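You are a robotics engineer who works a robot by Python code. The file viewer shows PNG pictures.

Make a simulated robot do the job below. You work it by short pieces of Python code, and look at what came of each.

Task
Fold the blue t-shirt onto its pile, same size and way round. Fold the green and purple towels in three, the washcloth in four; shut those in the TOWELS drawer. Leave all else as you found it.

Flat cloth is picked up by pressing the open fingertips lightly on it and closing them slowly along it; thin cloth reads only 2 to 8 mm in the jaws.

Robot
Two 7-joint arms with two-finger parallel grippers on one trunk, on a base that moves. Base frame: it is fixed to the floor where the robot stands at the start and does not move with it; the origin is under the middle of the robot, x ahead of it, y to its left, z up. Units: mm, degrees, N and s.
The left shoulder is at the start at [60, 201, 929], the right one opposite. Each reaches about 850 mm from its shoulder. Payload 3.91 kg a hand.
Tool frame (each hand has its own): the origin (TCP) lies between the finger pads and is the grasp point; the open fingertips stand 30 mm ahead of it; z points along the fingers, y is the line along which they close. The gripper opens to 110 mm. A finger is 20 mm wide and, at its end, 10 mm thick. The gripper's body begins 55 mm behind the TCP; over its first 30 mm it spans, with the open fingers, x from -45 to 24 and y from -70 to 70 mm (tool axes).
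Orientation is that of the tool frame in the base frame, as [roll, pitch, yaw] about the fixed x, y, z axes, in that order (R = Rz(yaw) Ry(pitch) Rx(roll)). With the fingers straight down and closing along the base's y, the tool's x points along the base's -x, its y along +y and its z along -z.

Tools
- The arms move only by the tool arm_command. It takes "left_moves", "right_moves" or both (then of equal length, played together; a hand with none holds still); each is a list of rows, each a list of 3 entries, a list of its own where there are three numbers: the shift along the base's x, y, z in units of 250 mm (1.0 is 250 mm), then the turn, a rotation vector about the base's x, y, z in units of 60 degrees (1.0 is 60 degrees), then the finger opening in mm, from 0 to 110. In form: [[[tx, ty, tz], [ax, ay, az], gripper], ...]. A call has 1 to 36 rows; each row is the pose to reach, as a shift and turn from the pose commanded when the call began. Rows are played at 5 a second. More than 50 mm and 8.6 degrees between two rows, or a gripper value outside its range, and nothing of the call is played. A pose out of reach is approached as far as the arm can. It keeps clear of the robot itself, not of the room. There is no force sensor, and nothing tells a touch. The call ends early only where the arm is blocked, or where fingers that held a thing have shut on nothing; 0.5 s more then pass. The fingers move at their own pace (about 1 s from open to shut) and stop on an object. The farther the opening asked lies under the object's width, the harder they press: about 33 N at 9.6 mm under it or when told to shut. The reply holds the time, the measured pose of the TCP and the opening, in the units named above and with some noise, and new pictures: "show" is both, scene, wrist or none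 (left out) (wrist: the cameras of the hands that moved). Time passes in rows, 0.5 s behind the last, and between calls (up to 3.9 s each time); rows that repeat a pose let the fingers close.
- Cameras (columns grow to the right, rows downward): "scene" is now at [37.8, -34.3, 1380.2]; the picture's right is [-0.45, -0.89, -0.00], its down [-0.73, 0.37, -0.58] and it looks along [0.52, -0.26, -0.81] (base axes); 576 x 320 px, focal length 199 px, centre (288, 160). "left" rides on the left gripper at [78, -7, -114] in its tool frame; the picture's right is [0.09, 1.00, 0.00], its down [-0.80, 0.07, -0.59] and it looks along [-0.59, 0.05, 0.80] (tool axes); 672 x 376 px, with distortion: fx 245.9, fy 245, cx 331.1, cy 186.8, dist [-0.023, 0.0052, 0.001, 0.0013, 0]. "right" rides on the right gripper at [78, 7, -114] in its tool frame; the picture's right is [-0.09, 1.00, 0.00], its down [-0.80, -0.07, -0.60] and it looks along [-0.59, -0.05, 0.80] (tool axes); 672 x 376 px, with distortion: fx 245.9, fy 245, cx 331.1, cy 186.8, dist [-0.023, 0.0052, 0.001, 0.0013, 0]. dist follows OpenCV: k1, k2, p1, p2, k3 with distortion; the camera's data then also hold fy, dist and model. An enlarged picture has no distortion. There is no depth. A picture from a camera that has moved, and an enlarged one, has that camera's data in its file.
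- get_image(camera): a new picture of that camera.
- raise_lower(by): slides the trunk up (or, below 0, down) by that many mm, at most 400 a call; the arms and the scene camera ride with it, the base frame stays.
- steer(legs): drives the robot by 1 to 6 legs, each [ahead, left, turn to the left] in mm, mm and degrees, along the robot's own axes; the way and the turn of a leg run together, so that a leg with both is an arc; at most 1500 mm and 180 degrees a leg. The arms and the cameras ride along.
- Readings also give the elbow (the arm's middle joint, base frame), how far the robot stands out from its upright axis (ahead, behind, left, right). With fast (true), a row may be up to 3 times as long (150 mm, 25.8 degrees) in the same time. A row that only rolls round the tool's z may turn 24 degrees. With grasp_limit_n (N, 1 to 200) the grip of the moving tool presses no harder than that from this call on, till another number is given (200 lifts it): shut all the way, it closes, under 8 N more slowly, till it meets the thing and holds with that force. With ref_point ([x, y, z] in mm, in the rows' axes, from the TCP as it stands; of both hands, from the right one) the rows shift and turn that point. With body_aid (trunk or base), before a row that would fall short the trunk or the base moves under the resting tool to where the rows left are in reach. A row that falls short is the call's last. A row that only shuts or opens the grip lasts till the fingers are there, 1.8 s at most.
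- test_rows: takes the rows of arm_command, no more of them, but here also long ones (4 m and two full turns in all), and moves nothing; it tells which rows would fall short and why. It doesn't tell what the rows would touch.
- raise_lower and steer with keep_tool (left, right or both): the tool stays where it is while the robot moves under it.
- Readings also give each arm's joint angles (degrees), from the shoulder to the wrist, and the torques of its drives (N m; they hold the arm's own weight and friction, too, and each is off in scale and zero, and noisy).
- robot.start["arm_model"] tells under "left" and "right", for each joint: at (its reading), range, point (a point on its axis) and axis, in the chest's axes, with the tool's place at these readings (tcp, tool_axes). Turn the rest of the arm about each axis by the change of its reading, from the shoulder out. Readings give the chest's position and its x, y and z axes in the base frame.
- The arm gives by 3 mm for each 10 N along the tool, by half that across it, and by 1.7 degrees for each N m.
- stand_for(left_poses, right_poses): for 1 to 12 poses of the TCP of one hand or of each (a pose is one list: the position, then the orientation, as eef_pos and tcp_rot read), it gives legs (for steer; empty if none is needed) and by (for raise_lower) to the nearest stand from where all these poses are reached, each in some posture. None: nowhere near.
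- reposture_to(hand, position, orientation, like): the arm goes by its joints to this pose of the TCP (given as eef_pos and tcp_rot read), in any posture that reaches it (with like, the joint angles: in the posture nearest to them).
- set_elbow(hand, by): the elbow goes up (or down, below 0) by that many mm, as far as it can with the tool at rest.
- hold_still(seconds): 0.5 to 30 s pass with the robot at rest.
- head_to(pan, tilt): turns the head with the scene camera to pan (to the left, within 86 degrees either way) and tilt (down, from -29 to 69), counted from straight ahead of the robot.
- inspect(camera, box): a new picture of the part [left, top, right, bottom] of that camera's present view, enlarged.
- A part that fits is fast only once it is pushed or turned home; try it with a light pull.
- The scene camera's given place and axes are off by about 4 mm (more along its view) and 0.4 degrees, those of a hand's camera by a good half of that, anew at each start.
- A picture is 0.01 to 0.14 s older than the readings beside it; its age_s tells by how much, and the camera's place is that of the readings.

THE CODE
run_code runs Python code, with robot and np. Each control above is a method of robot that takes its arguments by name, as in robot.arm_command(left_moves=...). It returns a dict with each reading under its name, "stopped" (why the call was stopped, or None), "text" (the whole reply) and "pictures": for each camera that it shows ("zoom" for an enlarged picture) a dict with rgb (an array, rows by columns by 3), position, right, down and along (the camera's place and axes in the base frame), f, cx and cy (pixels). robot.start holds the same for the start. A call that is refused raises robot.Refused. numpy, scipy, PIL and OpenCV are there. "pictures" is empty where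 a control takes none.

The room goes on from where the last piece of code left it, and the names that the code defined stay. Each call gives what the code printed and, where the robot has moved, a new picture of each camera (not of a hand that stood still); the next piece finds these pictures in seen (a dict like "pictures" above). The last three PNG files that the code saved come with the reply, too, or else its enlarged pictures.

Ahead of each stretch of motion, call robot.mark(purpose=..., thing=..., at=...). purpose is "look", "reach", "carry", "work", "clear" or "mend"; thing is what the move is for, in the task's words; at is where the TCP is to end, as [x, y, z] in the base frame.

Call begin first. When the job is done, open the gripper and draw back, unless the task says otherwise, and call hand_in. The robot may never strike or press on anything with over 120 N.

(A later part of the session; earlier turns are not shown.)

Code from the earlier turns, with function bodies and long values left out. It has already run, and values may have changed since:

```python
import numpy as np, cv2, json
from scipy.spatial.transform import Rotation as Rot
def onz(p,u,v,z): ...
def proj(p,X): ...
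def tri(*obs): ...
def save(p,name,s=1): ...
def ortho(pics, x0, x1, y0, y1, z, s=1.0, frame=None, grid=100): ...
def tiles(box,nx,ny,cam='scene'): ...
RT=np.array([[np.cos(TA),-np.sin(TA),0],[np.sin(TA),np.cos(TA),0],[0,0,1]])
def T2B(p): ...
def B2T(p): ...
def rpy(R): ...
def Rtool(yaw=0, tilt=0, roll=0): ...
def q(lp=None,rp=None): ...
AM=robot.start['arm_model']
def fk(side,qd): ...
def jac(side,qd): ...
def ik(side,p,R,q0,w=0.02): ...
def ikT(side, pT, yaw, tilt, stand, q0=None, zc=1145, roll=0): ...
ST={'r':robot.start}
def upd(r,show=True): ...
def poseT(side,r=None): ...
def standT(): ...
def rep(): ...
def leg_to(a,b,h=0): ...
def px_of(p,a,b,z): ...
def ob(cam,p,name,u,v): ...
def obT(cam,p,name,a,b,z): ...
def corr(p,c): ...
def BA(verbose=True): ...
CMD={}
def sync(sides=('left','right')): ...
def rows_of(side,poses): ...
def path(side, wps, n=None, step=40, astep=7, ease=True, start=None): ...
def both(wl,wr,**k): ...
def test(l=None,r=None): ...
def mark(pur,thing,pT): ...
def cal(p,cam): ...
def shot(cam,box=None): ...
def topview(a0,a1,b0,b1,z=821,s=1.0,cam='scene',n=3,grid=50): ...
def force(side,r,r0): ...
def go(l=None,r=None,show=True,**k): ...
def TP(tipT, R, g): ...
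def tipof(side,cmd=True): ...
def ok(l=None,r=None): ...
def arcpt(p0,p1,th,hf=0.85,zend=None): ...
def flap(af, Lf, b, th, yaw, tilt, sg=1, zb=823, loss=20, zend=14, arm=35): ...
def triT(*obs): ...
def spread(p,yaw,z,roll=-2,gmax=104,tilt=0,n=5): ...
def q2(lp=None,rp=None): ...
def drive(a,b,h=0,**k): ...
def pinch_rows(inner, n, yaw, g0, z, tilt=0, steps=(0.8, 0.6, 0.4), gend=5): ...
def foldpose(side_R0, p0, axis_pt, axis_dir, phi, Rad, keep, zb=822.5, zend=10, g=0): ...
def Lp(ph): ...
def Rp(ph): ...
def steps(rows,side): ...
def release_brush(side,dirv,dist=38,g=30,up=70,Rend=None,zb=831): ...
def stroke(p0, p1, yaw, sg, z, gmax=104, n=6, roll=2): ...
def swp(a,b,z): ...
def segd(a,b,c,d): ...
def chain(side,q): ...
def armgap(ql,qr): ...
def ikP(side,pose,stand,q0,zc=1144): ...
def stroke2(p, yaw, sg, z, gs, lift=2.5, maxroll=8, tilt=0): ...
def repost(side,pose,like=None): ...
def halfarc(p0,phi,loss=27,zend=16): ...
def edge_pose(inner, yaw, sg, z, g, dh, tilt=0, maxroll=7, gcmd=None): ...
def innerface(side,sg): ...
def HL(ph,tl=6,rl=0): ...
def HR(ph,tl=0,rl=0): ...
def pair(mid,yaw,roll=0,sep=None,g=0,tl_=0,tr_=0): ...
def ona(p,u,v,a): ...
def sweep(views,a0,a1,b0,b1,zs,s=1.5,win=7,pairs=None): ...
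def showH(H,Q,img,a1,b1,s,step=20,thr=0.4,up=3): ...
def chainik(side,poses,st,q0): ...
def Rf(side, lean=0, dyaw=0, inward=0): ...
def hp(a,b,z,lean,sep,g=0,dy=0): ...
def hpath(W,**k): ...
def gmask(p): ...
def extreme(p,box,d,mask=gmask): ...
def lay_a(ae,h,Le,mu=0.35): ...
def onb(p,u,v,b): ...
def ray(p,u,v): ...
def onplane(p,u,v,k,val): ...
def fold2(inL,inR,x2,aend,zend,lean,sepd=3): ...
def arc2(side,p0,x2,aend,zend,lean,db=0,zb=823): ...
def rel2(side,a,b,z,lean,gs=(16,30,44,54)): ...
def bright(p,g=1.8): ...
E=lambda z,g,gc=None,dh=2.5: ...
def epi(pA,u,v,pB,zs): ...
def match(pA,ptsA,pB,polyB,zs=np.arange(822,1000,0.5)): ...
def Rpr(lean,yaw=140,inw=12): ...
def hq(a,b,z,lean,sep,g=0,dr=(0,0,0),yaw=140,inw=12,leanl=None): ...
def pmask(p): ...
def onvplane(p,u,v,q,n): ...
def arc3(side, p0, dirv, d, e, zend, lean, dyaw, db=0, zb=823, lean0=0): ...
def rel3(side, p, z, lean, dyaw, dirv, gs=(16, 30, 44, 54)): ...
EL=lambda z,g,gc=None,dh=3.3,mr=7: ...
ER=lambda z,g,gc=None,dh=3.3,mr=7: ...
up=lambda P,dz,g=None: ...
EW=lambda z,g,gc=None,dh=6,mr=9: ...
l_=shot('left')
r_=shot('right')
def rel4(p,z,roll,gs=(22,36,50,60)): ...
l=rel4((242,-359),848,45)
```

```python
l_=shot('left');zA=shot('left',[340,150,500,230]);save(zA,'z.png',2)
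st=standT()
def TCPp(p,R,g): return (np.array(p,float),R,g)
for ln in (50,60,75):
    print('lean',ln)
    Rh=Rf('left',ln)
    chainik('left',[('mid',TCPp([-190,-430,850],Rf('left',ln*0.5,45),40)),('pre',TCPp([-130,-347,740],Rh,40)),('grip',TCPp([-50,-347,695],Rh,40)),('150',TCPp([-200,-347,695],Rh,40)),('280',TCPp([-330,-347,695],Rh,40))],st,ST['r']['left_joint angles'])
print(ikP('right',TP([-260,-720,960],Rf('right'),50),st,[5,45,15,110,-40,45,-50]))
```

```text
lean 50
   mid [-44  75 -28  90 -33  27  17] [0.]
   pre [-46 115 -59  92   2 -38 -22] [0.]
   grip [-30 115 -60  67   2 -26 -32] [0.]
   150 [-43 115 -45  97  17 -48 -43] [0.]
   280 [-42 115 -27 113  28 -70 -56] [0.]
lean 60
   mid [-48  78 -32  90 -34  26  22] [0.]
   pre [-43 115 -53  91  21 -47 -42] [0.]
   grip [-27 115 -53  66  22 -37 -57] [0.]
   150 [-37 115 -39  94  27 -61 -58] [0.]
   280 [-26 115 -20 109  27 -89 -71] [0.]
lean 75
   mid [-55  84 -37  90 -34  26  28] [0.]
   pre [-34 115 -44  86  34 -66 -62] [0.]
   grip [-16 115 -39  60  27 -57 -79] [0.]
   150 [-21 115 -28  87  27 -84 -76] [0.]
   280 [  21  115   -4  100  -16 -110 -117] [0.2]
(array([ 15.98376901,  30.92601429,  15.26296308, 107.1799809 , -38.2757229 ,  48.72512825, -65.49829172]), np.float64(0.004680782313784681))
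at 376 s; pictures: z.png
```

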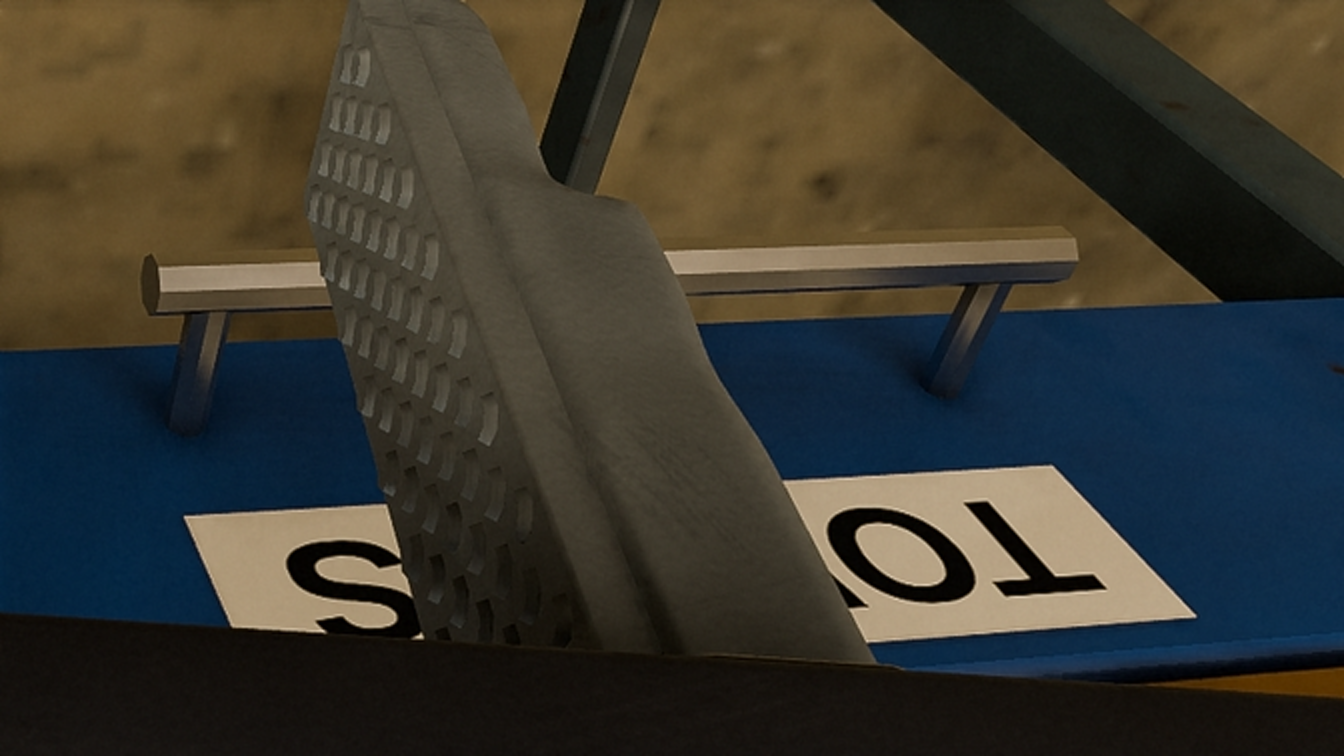

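```python
for nm,u_,v_ in (('postR',185,422),('postL',940,386)):
    print(nm,onplane(zA,u_/2,v_/2,0,-1).round(1))
zb=onplane(zA,185/2,422/2,0,-1)[2]
print('endR',onplane(zA,151/2,286/2,2,zb).round(1),'endL',onplane(zA,1072/2,253/2,2,zb).round(1))
print('table edge',[onplane(l_,u_/2,v_/2,2,820).round(1) for u_,v_ in ((100,552),(1190,454))])
Rh=Rf('left',50)
l=path('left',[TCPp([-200,-450,860],Rf('left',22,48),45),TCPp([-135,-352,770],Rf('left',48,3),38),TCPp([-105,-347,740],Rh,36)],step=40,astep=8)
ok(l+[TCPp([-50,-347,697],Rh,36),TCPp([-150,-347,697],Rh,36),TCPp([-250,-347,697],Rh,36),TCPp([-330,-347,697],Rh,36),TCPp([-400,-347,697],Rh,36)])
```

```text
postR [  -1.  -444.2  688.2]
postL [  -1.  -243.2  689. ]
endR [ -40.3 -459.1  688.2] endL [ -40.3 -223.   688.2]
table edge [array([ -11.8, -868.8,  820. ]), array([ -1.5, -12.7, 820. ])]
left hand would fall short: row 15, 16, 17, 18, 19, 20 (row 15: joint 5 at its end (1 is at the shoulder); short by 10.0 mm and 1.0 degrees; the last pose is in reach with the trunk moved by -450.0 mm; with body_aid the robot looks for a place from which the rows are in reach)
at 376 s; pictures: scene
```

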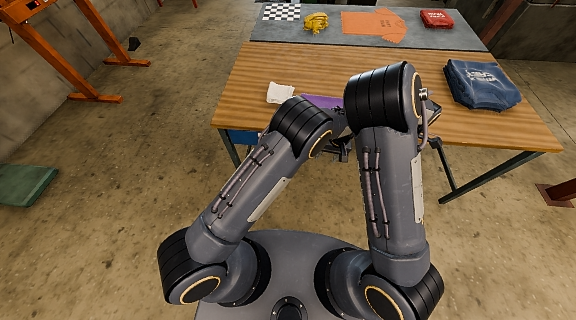

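```python
def chainik2(side,poses,st,q0,zc):
    q=np.array(q0,float)
    for nm,P in poses:
        q,e=ikP(side,P,st,q,zc);print('  ',nm,np.round(q).astype(int),round(e,1))
for zc in (944,894,844):
  for ln in (55,70):
    print(zc,ln);Rh=Rf('left',ln);dz=zc-1144
    chainik2('left',[('mid',TCPp([-190,-450,830+dz*0.5],Rf('left',ln*0.5,45),40)),('pre',TCPp([-120,-347,725],Rh,40)),('grip',TCPp([-50,-347,693],Rh,40)),('150',TCPp([-200,-347,693],Rh,40)),('280',TCPp([-330,-347,693],Rh,40))],st,ST['r']['left_joint angles'],zc)
```

```text
944 55
   mid [-48  66 -27  91 -33  37  15] 0.0
   pre [-54  89 -65 110 -15 -39 -23] 0.0
   grip [-45  93 -64  92 -17 -32 -21] 0.0
   150 [-62  97 -60 123  -2 -49 -24] 0.0
   280 [-76 102 -44 143  16 -61 -24] 0.0
944 70
   mid [-55  70 -32  91 -36  37  22] 0.0
   pre [-62 115 -74 111   7 -48 -10] 0.0
   grip [-51 115 -77  94   9 -41 -15] 0.0
   150 [-69 115 -59 122  22 -55 -20] 0.0
   280 [-84 115 -35 139  42 -65 -24] 0.0
894 55
   mid [-49  62 -26  91 -33  40  14] 0.0
   pre [-56  79 -65 112 -21 -34 -25] 0.0
   grip [-46  83 -62  95 -23 -29 -23] 0.0
   150 [-63  86 -63 126  -9 -46 -27] 0.0
   280 [-78  91 -52 148   7 -57 -26] 0.0
894 70
   mid [-55  66 -31  92 -36  39  20] 0.0
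   pre [-62 103 -74 115   0 -48 -16] 0.0
   grip [-53 106 -76  98   2 -41 -17] 0.0
   150 [-71 109 -65 127  12 -55 -17] 0.0
   280 [-89 111 -42 146  32 -62 -17] 0.0
844 55
   mid [-49  59 -25  91 -33  43  12] 0.0
   pre [-58  68 -66 113 -28 -28 -27] 0.0
   grip [-48  74 -61  97 -29 -24 -24] 0.0
   150 [-66  75 -66 128 -17 -40 -29] 0.0
   280 [-84  80 -63 149  -6 -46 -25] 8.6
844 70
   mid [-55  63 -31  92 -36  42  18] 0.0
   pre [-64  91 -76 117  -7 -46 -20] 0.0
   grip [-54  95 -75 101  -5 -40 -20] 0.0
   150 [-71  98 -69 131   4 -54 -21] 0.0
   280 [-96 108 -53 149  19 -53 -10] 11.5
at 376 s; pictures: none, as the robot has not moved
```

```python
rg=np.array(AM['left']['range']);rng=np.random.default_rng(0)
def best(side,P,st,zc,n=25):
    rg=np.array(AM[side]['range']);S=[]
    for i in range(n):
        q0=rng.uniform(rg[:,0]*0.7,rg[:,1]*0.7);q0[3]=90
        q,e=ikP(side,P,st,q0,zc)
        if e<0.5: S.append((np.minimum(q-rg[:,0],rg[:,1]-q).min(),np.round(q).astype(int).tolist()))
    S.sort(reverse=True);return [(round(m),q) for m,q in S[:3]]
for ln in (45,55):
    for a in (-50,-300):
        print(ln,a,best('left',TCPp([a,-341,693],Rf('left',ln),40),st,1144))
```

```text
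45 -50 [(25, [6, 93, 2, 66, 22, -29, -130]), (24, [-3, 94, -13, 66, 19, -25, -109]), (23, [15, 95, 15, 66, 23, -33, -147])]
45 -300 [(22, [15, 96, 3, 111, 4, -75, -118]), (22, [18, 96, 4, 111, 4, -75, -121]), (22, [25, 96, 9, 111, 1, -75, -129])]
55 -50 [(21, [12, 97, 8, 67, 7, -42, -126]), (20, [-3, 98, -15, 67, 12, -39, -101]), (19, [-6, 99, -19, 67, 12, -38, -96])]
55 -300 [(17, [14, 101, -1, 108, -1, -87, -113]), (17, [14, 101, -1, 108, -1, -87, -113]), (17, [21, 101, 3, 108, -5, -86, -121])]
at 376 s; pictures: none, as the robot has not moved
```

```python
def jointway(side,q1,n=10):
    q0=np.array(ST['r'][side+'_joint angles']);st=standT();Rs=Rot.from_euler('z',st[2],degrees=True).as_matrix();out=[]
    for u_ in np.linspace(0,1,n):
        p,R,_,_=fk(side,q0+(np.array(q1)-q0)*u_);out.append((Rs@(p+30*R[:,2])+[st[0],st[1],1144]).round().astype(int).tolist())
    return out
Rh=Rf('left',50);zh=(RT.T@Rh)[:,2]
pre=TCPp(np.array([-41,-341,688])-zh*125,Rh,60)
qpre,e=ikP('left',pre,st,[0,92,0,85,12,-40,-115]);print(qpre.round(),e,pre[0]);print(jointway('left',qpre))
rp=TP([-270,-730,965],Rf('right'),51);qr,e=ikP('right',rp,st,[10,35,15,108,-38,48,-62]);print(qr.round());print(jointway('right',qr))
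```

```text
[   1.   80.   -2.   97.   14.  -50. -114.] 0.002403901064367464 [-136.75555539 -341.          768.34845121]
[[-218, -569, 899], [-199, -565, 860], [-181, -558, 828], [-163, -546, 802], [-146, -528, 782], [-131, -504, 767], [-118, -473, 757], [-110, -434, 750], [-108, -390, 748], [-114, -341, 749]]
[ 16.  29.  14. 109. -37.  48. -68.]
[[-243, -773, 976], [-198, -758, 950], [-161, -751, 939], [-136, -756, 936], [-125, -768, 936], [-131, -780, 936], [-152, -786, 935], [-184, -780, 937], [-225, -761, 946], [-270, -730, 965]]
at 376 s; pictures: none, as the robot has not moved
```

```python
mark('reach','TOWELS drawer',pre[0])
repost('left',pre,qpre)
mark('reach','green towel',rp[0])
repost('right',rp,qr)
l_=shot('left');save(bright(l_,1.4),'l.png',2);zB=shot('scene',[200,70,380,200]);save(zB,'z.png',2)
```

```text
t 380.5 stopped None stand [-699.1 -473.1    0.1] chest z 1146.5 travel [-589.0, 1.0]
  left [-136.9 -341.5  768.7] z [ 0.76 -0.   -0.64] y [0.64 0.   0.76] grip 60.3 q [-1.4, 80.4, -4.6, 98.2, 13.1, -50.2, -110.1] tq [-6.18, -16.32, 2.28, -1.0, -0.31, -0.99, -0.1]
  right [-236.9 -771.3 1004.3] z [ 0. -0. -1.] y [-0.94  0.33 -0.  ] grip 51.2 q [-37.2, 55.7, -75.8, 101.2, -136.4, -56.0, 61.4] tq [-4.5, -9.91, -3.39, -4.03, 0.02, -0.01, 0.01]
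t 384.1 stopped None stand [-699.1 -473.1    0.1] chest z 1144.8 travel [-589.0, 1.0]
  left [-136.9 -341.8  768.6] z [ 0.76 -0.   -0.64] y [0.64 0.   0.76] grip 60.3 q [-1.5, 80.2, -4.6, 98.4, 13.2, -50.1, -110.1] tq [-5.75, -16.7, 2.43, -0.46, -0.36, -0.96, -0.06]
  right [-270.4 -730.4  995.1] z [ 0.  0. -1.] y [-1.  0. -0.] grip 51.2 q [16.3, 27.3, 13.3, 110.4, -36.5, 47.2, -68.3] tq [-3.66, -10.71, 3.0, -3.95, 0.02, -0.08, -0.04]
at 384 s; pictures: scene, right, left, l.png, z.png
```

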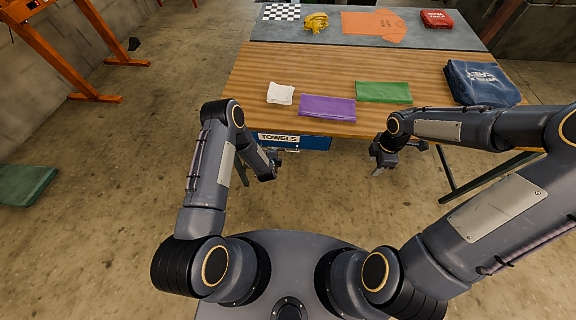

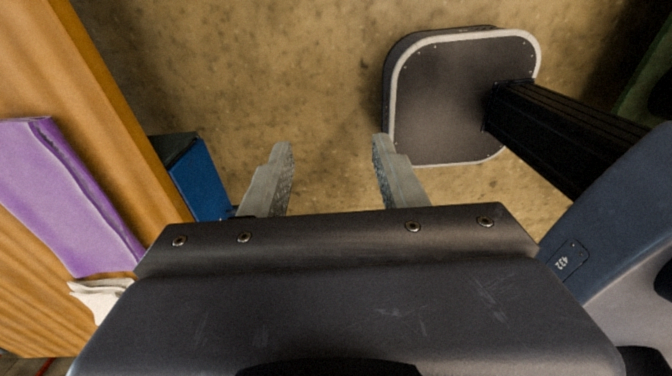

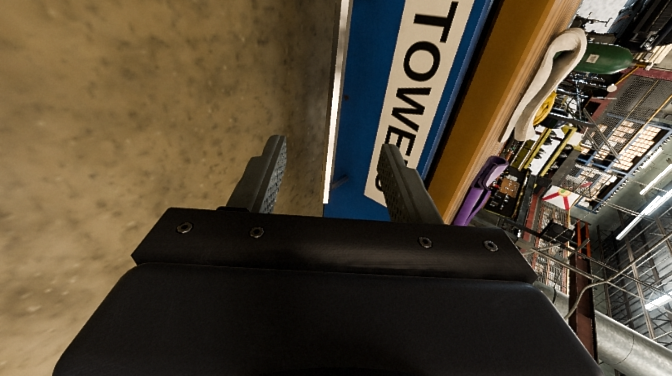

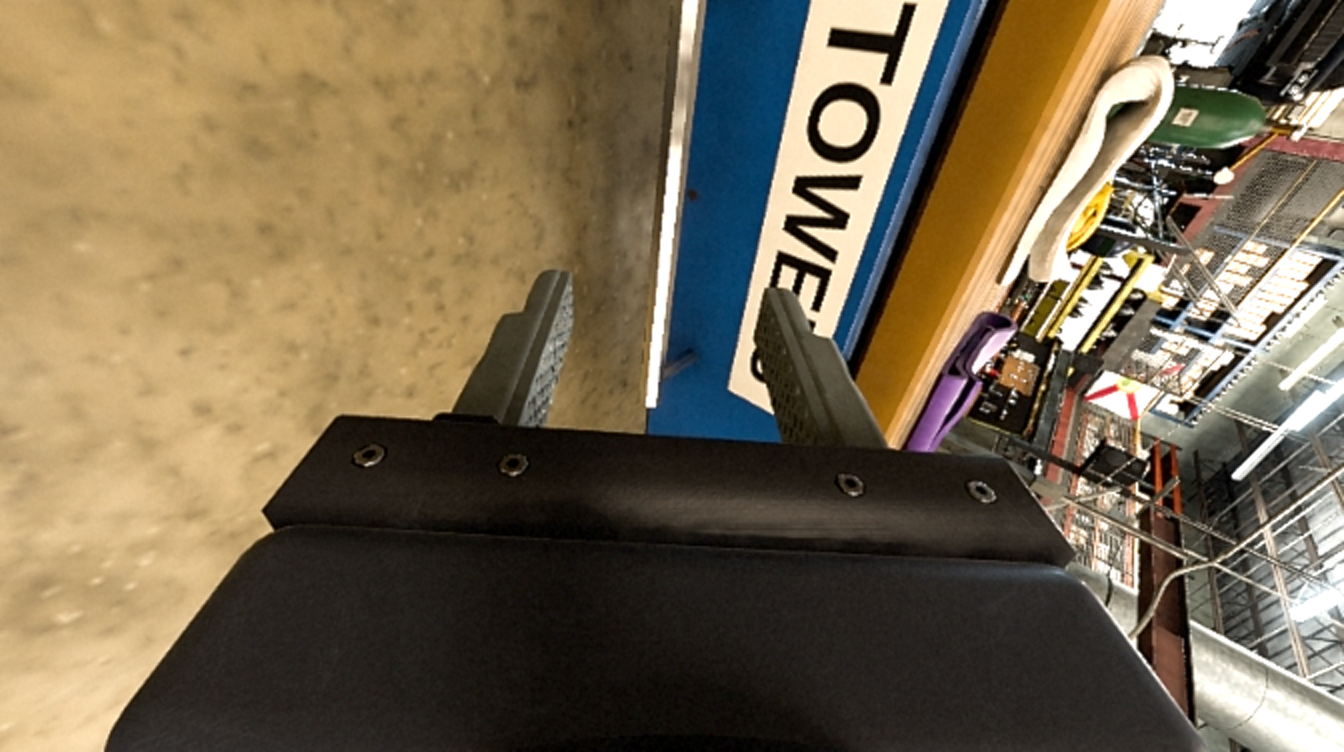

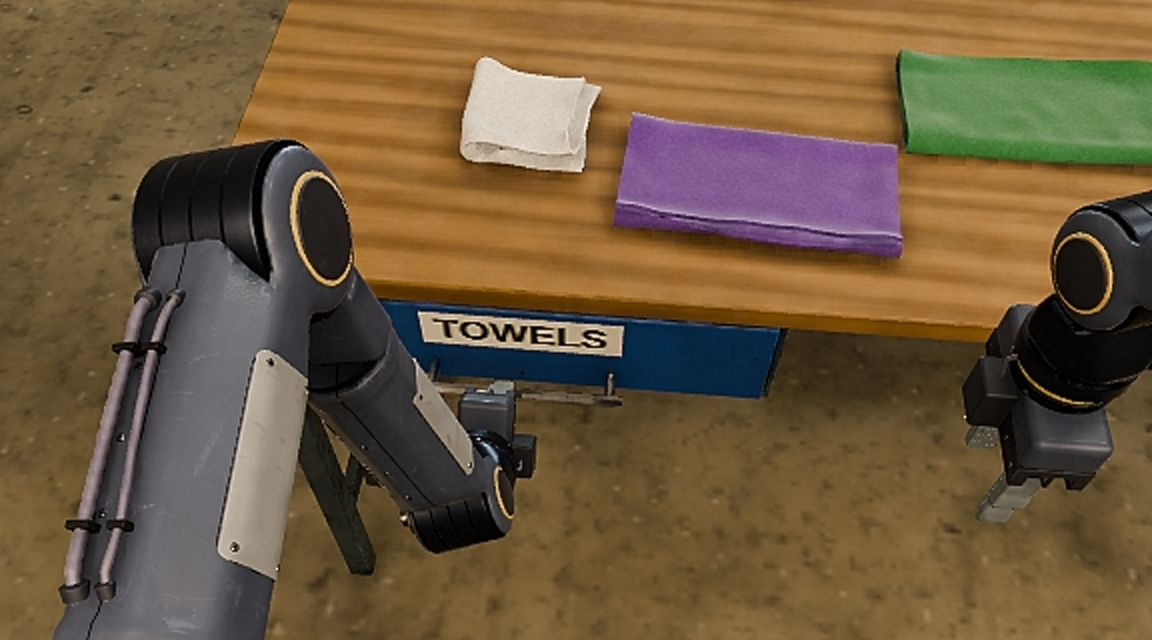

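```python
X,e=triT((zA,151,286),(zB,622,402),(l_,651,405));print(X,e)
print('post base',triT((zA,185,422),(zB,610,379),(l_,693,356)))
bar=np.array([X[0],-341,X[2]])
gp=bar-zh*9
l=path('left',[TCPp(gp-zh*40,Rh,33),TCPp(gp,Rh,32)],step=28)
if np.linalg.norm(X-[-41,-459,688])<8 and ok(l+[TCPp(gp+[-d,0,0],Rh,32) for d in (100,200,280)]):
    mark('reach','TOWELS drawer',gp)
    res=go(l);r0=res
    save(bright(shot('left'),1.5),'l.png',2)
```

```text
[ -45.3 -461.4  695.1] [0.5, 1.7, 1.7]
post base (array([  -7.5, -445.2,  692.8]), [2.7, 6.9, 5.2])
at 384 s; pictures: none, as the robot has not moved
```

```python
bar=np.array([-45,-341,694.5]);gp=bar-zh*10
l=path('left',[TCPp(gp-zh*40,Rh,34),TCPp(gp,Rh,32)],step=28)
if ok(l+[TCPp(gp+[-d,0,0],Rh,32) for d in (100,200,280)]):
    mark('reach','TOWELS drawer',gp)
    res=go(l);r0=res
    save(bright(shot('left'),1.5),'l.png',2)
```

```text
every row is in reach
t 385.4 stopped None stand [-699.1 -473.1    0.1] chest z 1144.4 travel [-589.0, 1.0]
  left [ -52.8 -341.   700. ] z [ 0.76  0.   -0.64] y [ 0.64 -0.    0.76] grip 32.8 q [0.7, 93.4, -6.3, 70.2, 15.1, -35.5, -113.3] tq [-6.51, -19.11, 2.14, -2.07, -0.43, -1.07, -0.05]
  right [-270.  -730.4  995. ] z [ 0.  0. -1.] y [-1.  0. -0.] grip 51.2 q [16.2, 27.2, 13.2, 110.4, -36.5, 47.2, -68.3] tq [-3.57, -10.65, 3.15, -4.06, 0.03, 0.0, -0.01]
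  err [-0.1  0.  -0.9] [ 0.4  0.  -0.1]
at 385 s; pictures: scene, left, l.png
```

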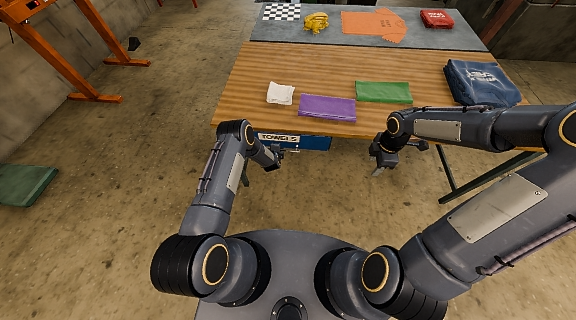

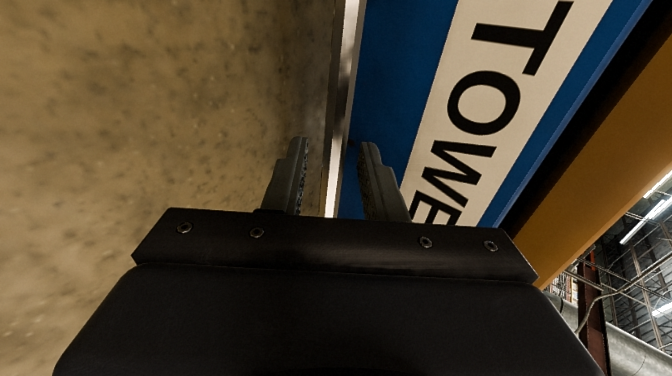

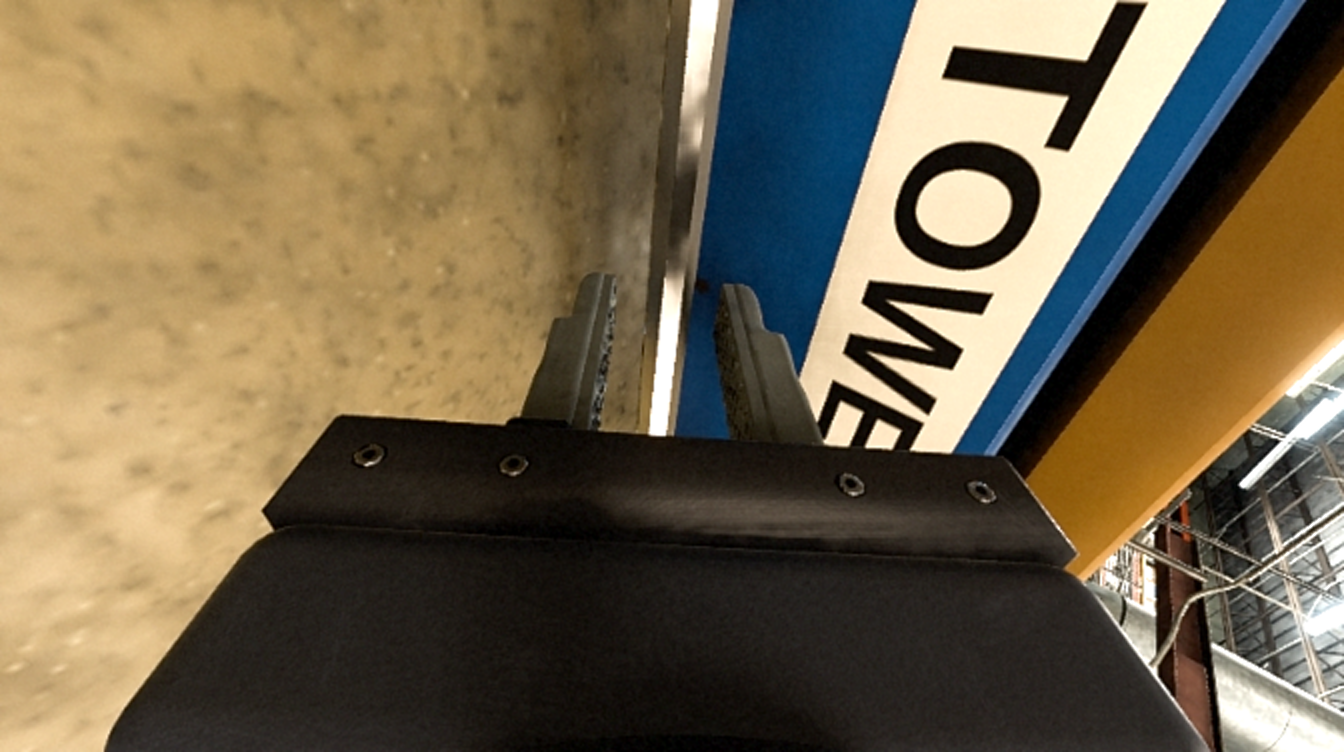

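```python
mark('work','TOWELS drawer',gp+[-120,0,0])
res=go([TCPp(gp,Rh,0),TCPp(gp,Rh,0)]);r1=res
if 8<res['left_grip_width']<20:
    res=go([TCPp(gp+[-d,0,0],Rh,0) for d in (3,7,12,18,26)])
    print(force('left',res,r0))
    if abs((poseT('left')[0]-CMD['left'][0])[0])<8:
        res=go([TCPp(gp+[-d,0,0],Rh,0) for d in (40,58,78,98,118,138,152,160)])
        print(force('left',res,r0))
save(shot('scene',[200,90,380,200]),'z.png',2)
```

```text
t 386.5 stopped None stand [-699.1 -473.1    0.1] chest z 1144.3 travel [-589.0, 1.0]
  left [ -53.2 -341.4  700. ] z [ 0.76  0.   -0.65] y [ 0.65 -0.    0.76] grip 13.9 q [0.6, 93.4, -6.4, 70.3, 15.2, -35.5, -113.4] tq [-6.21, -19.08, 2.01, -2.25, -0.52, -1.17, -0.07]
  right [-269.9 -730.4  994.9] z [ 0.  0. -1.] y [-1.  0. -0.] grip 51.2 q [16.3, 27.2, 13.2, 110.4, -36.5, 47.2, -68.3] tq [-3.64, -10.92, 3.06, -3.95, 0.0, -0.02, -0.01]
  err [-0.5 -0.4 -0.9] [ 0.5  0.  -0.2]
t 387.9 stopped None stand [-699.1 -473.1    0.1] chest z 1144.3 travel [-589.0, 1.0]
  left [ -71.1 -341.3  700. ] z [ 0.77  0.   -0.64] y [ 0.64 -0.    0.77] grip 13.9 q [0.8, 92.7, -6.2, 74.9, 13.3, -40.1, -111.5] tq [-5.58, -15.47, 1.75, 3.28, 0.15, -0.29, -0.07]
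  right [-269.6 -730.4  994.9] z [ 0.  0. -1.] y [-1.  0. -0.] grip 51.2 q [16.3, 27.0, 13.2, 110.6, -36.5, 47.1, -68.3] tq [-3.65, -10.31, 3.06, -4.21, 0.0, -0.01, 0.0]
  err [ 7.6 -0.3 -0.9] [ 0.8  0.  -0.2]
[-15.5   1.6   5.5]
t 390.0 stopped None stand [-699.1 -473.1    0.1] chest z 1148.3 travel [-589.0, 1.0]
  left [-204.5 -341.1  700.2] z [ 0.78  0.   -0.63] y [ 0.63 -0.    0.78] grip 13.9 q [2.1, 93.4, -5.6, 98.8, 8.6, -64.8, -106.2] tq [-4.62, -11.2, 1.73, 6.79, 0.17, 0.06, -0.08]
  right [-269.5 -730.5  994.8] z [ 0.  0. -1.] y [-1.  0. -0.] grip 51.2 q [16.3, 27.6, 12.9, 110.7, -36.9, 46.5, -68.0] tq [-3.68, -10.39, 3.08, -4.03, 0.0, -0.02, 0.01]
  err [ 8.2 -0.1 -0.7] [ 0.8 -0.1 -0.3]
[-22.    1.4   4.7]
at 390 s; pictures: scene, left, z.png
```

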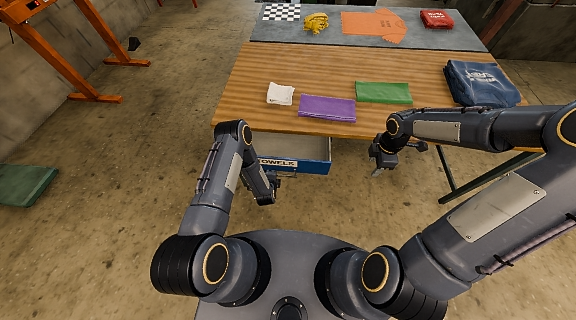

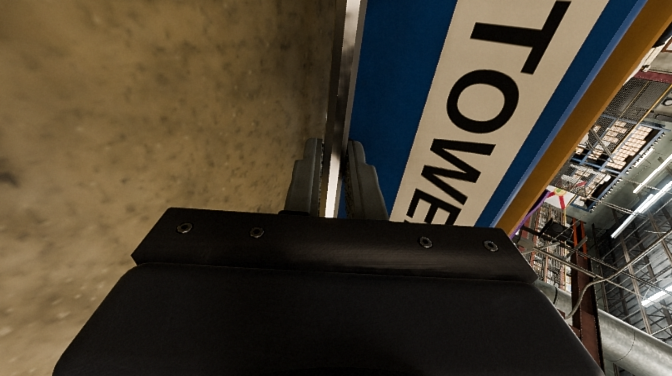

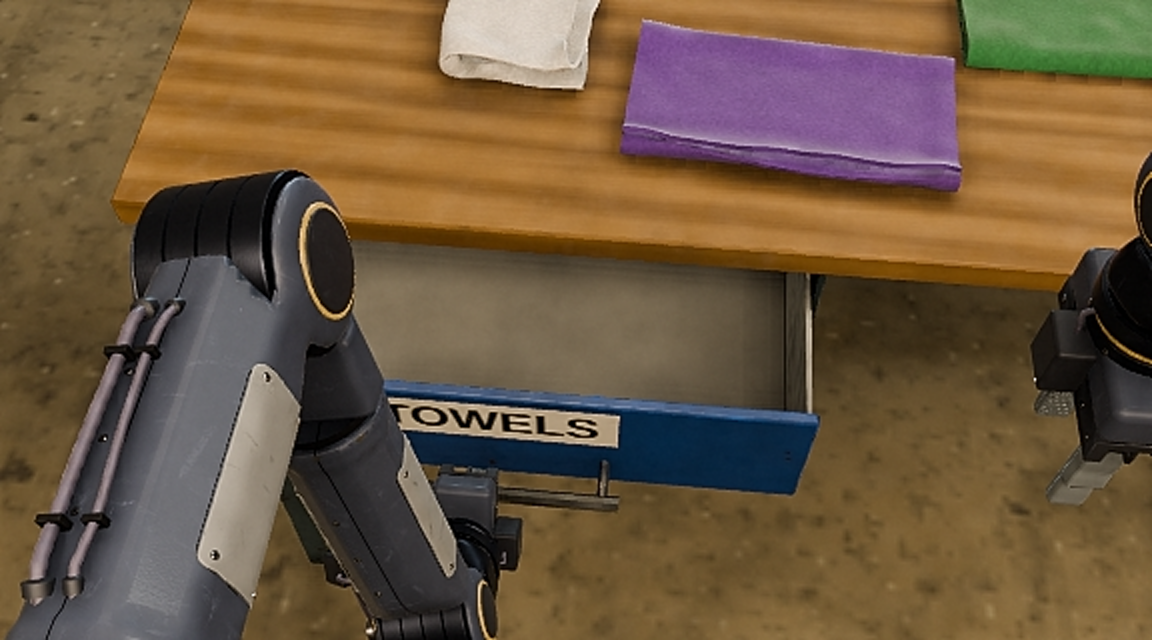

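```python
D=160
mark('work','TOWELS drawer',gp+[-290,0,0])
for D1 in (195,230,262,294):
    rows=[TCPp(gp+[-d,0,0],Rh,0) for d in np.linspace(D,D1,4)[1:]]
    if not ok(rows): break
    res=go(rows,show=False);D=D1
    lag=(poseT('left')[0]-CMD['left'][0]).round(1);print(D,lag,force('left',res,r0),res['left_grip_width'])
    if lag[0]>12: break
rep()
zB=shot('scene',[200,100,380,215]);save(zB,'z.png',2)
```

```text
every row is in reach
195 [ 8.  -0.  -0.7] [-23.    2.3   3.7] 13.9
every row is in reach
230 [ 8.7  0.1 -0.6] [-26.2   1.9   4.7] 13.9
every row is in reach
262 [ 8.8  0.2 -0.6] [-28.7  -0.    5.3] 13.9
every row is in reach
294 [ 8.4  0.2 -0.6] [-31.2   0.8   5.2] 13.9
t 393.9 stopped None stand [-699.1 -473.1    0.1] chest z 1145.3 travel [-589.0, 1.0]
  left [-338.2 -340.8  700.3] z [ 0.78  0.01 -0.63] y [0.63 0.   0.78] grip 13.9 q [3.2, 103.1, -6.5, 114.7, 7.5, -90.3, -101.9] tq [-3.15, -6.17, 2.44, 9.22, -0.22, 0.31, -0.02]
  right [-269.6 -729.8  995.3] z [-0.  0. -1.] y [-1.  0.  0.] grip 51.2 q [16.2, 27.3, 13.2, 110.4, -36.5, 47.2, -68.2] tq [-3.64, -10.35, 3.11, -4.13, 0.0, -0.01, 0.01]
at 394 s; pictures: scene, left, z.png
```

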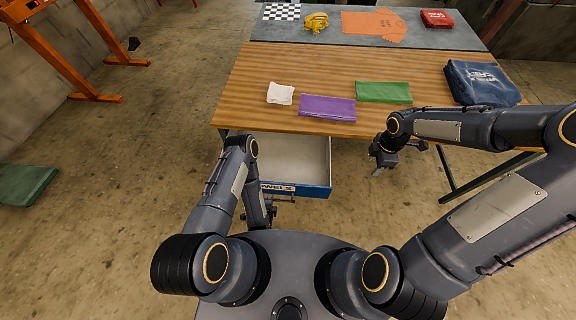

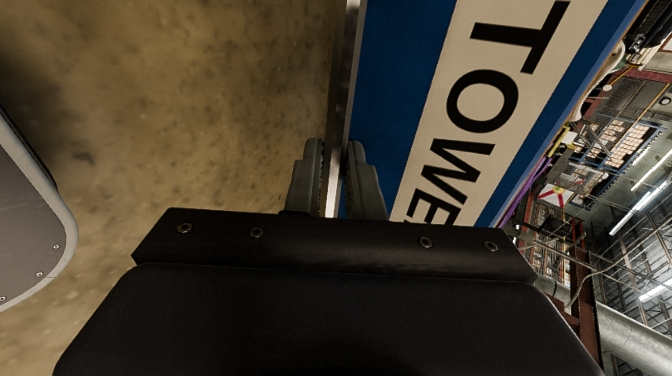

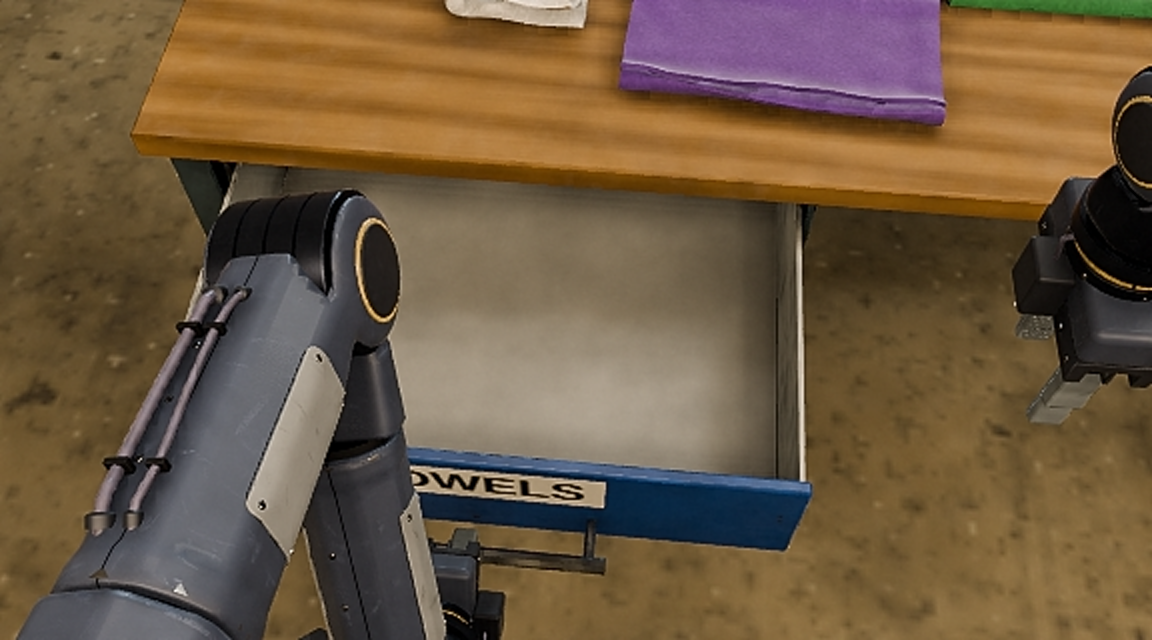

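```python
mark('work','TOWELS drawer',gp+[-410,0,0])
res=drive(-815,-473,0,keep_tool='left')
p_=poseT('left')[0];print(p_,res['left_grip_width'],force('left',res,r0))
CMD['left']=(CMD['left'][0],CMD['left'][1],0)
```

```text
t 396.9 stopped None stand [-809.6 -471.2    0.3] chest z 1143.6 travel [-588.0, 2.0]
  left [-340.7 -340.8  700.4] z [ 0.77  0.01 -0.63] y [ 0.63 -0.    0.77] grip 13.9 q [1.8, 93.3, -5.8, 102.4, 8.8, -67.9, -105.4] tq [-5.12, -11.15, 2.73, 7.19, -0.41, -0.04, -0.17]
  right [-388.  -731.1  995.2] z [ 0.  0. -1.] y [-1.  0.  0.] grip 51.2 q [16.2, 27.1, 13.3, 110.3, -36.3, 47.5, -68.4] tq [-3.64, -10.53, 3.1, -4.01, 0.03, -0.02, 0.01]
[-340.71156749 -340.79183937  700.4       ] 13.9 [-23.   -0.2   6.4]
at 397 s; pictures: scene, right
```

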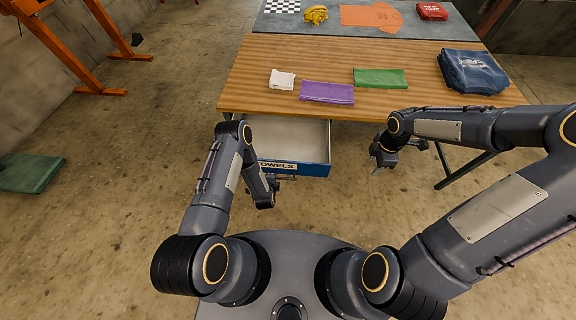

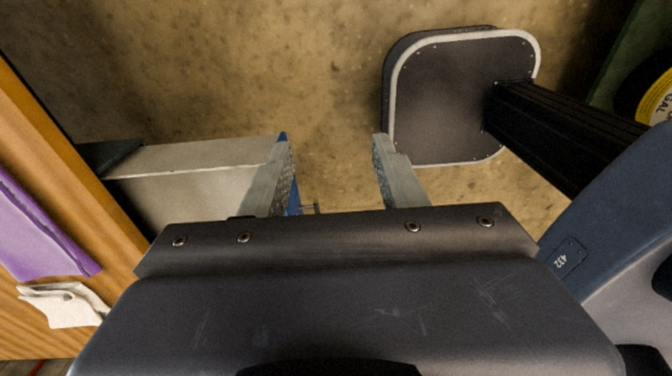

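```python
q=CMD['left'][0].copy();Rq=CMD['left'][1];D=0;last=poseT('left')[0][0];lags=[]
for D1 in (30,58,86,112):
    rows=[TCPp(q+[-d,0,0],Rq,0) for d in np.linspace(D,D1,4)[1:]]
    if not ok(rows): break
    res=go(rows,show=False);D=D1
    lag=(poseT('left')[0]-CMD['left'][0]).round(1);lags.append(lag[0]);print(D,poseT('left')[0].round(1),lag,force('left',res,r0),res['left_grip_width'])
    if lag[0]>max(lags[0],0)+4 or lag[0]>12: break
rep()
zB=shot('scene',[200,100,380,215]);save(zB,'z.png',2)
```

```text
every row is in reach
30 [-362.3 -340.8  700.3] [ 8.4  0.  -0.1] [-25.3   0.7   4.5] 13.9
every row is in reach
58 [-390.2 -340.7  700.3] [ 8.5  0.1 -0.1] [-27.2   1.3   4.7] 13.9
every row is in reach
86 [-403.5 -340.5  704.2] [23.2  0.3  3.8] [-57.3   1.4  -4.2] 13.9
t 400.0 stopped None stand [-817.7 -469.6   -0.2] chest z 1143.8 travel [-588.0, 2.0]
  left [-403.5 -340.5  704.2] z [ 0.81  0.01 -0.59] y [ 0.59 -0.    0.81] grip 13.9 q [2.3, 98.9, -6.6, 110.3, 7.5, -84.4, -102.4] tq [-0.58, 7.23, 1.17, 20.07, 1.46, 5.62, -0.08]
  right [-387.4 -731.5  995. ] z [ 0.  0. -1.] y [-1.  0.  0.] grip 51.2 q [16.2, 26.8, 13.3, 110.7, -36.3, 47.3, -68.3] tq [-3.56, -10.58, 3.02, -3.95, 0.0, -0.05, 0.01]
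at 400 s; pictures: scene, left, z.png
```

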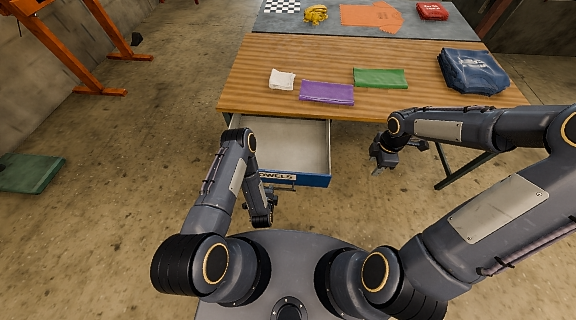

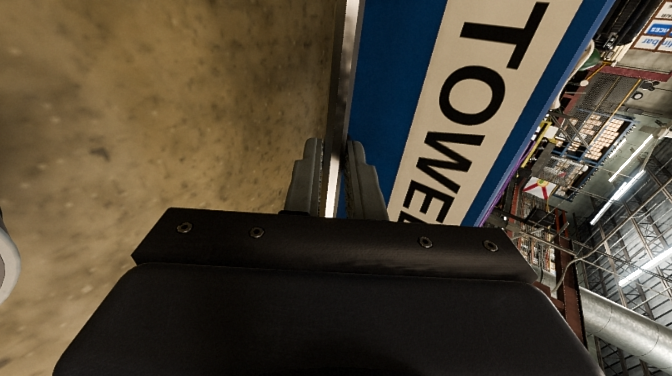

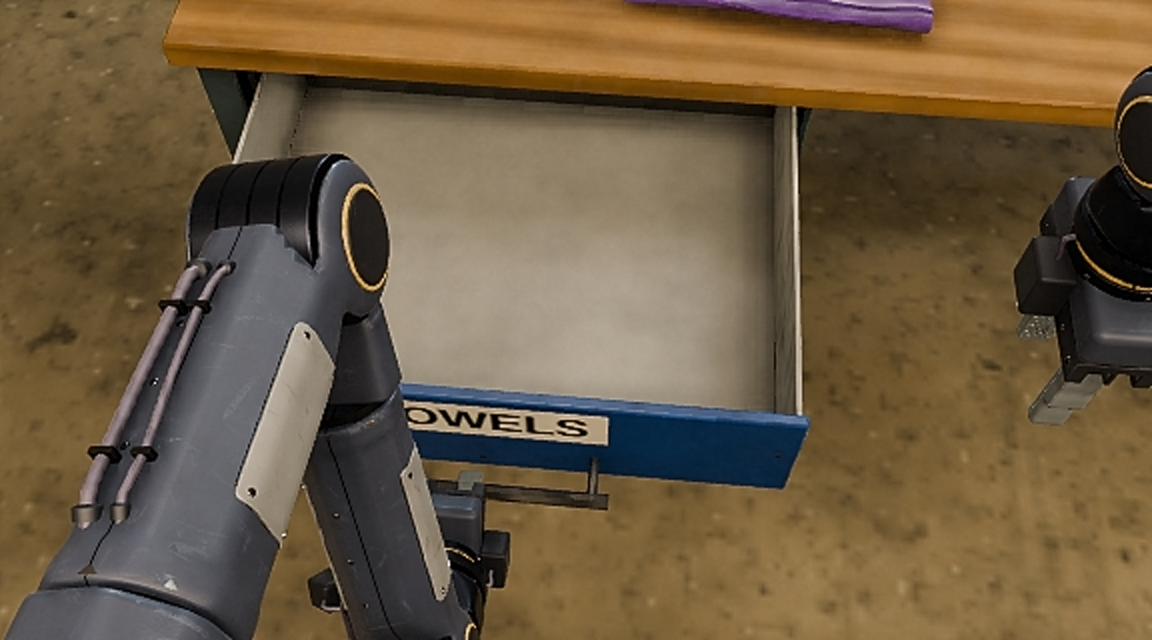

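```python
g1=np.array([-404.5,-340.7,700.4])
l=[TCPp(g1+[-8,0,0],Rh,0),TCPp(g1,Rh,0),TCPp(g1,Rh,36),TCPp(g1,Rh,36)]
l+=path('left',[TCPp(g1-zh*45,Rh,38),TCPp([-448,-342,800],Rf('left',36),42),TCPp([-425,-350,900],Rf('left',14),46),TCPp([-390,-365,985],Rf('left',0),50)],step=35,start=l[-1])
if ok(l):
    mark('clear','TOWELS drawer',[-390,-365,985])
    res=go(l);sync();
    zB=shot('scene',[200,100,380,215]);save(zB,'z.png',2);l_=shot('left');save(l_,'l.png',2);r_=shot('right');save(r_,'r.png',2)
```

```text
every row is in reach
t 404.9 stopped None stand [-818.2 -469.7   -0.1] chest z 1143.5 travel [-588.0, 2.0]
  left [-390.6 -363.9  984.9] z [ 0.  0. -1.] y [1. 0. 0.] grip 49.8 q [-62.9, 63.1, -69.0, 109.3, 48.6, 52.7, -115.1] tq [-3.39, -12.48, -3.34, -2.85, -0.09, -0.2, -0.21]
  right [-388.4 -731.7  995.3] z [ 0.  0. -1.] y [-1.  0.  0.] grip 51.2 q [16.2, 27.3, 13.3, 110.1, -36.3, 47.6, -68.4] tq [-3.6, -10.81, 3.19, -4.01, 0.03, -0.01, 0.01]
  err [-0.6  1.1 -0.1] [-0.4 -0.6  0.1]
at 405 s; pictures: scene, left, z.png, l.png, r.png
```

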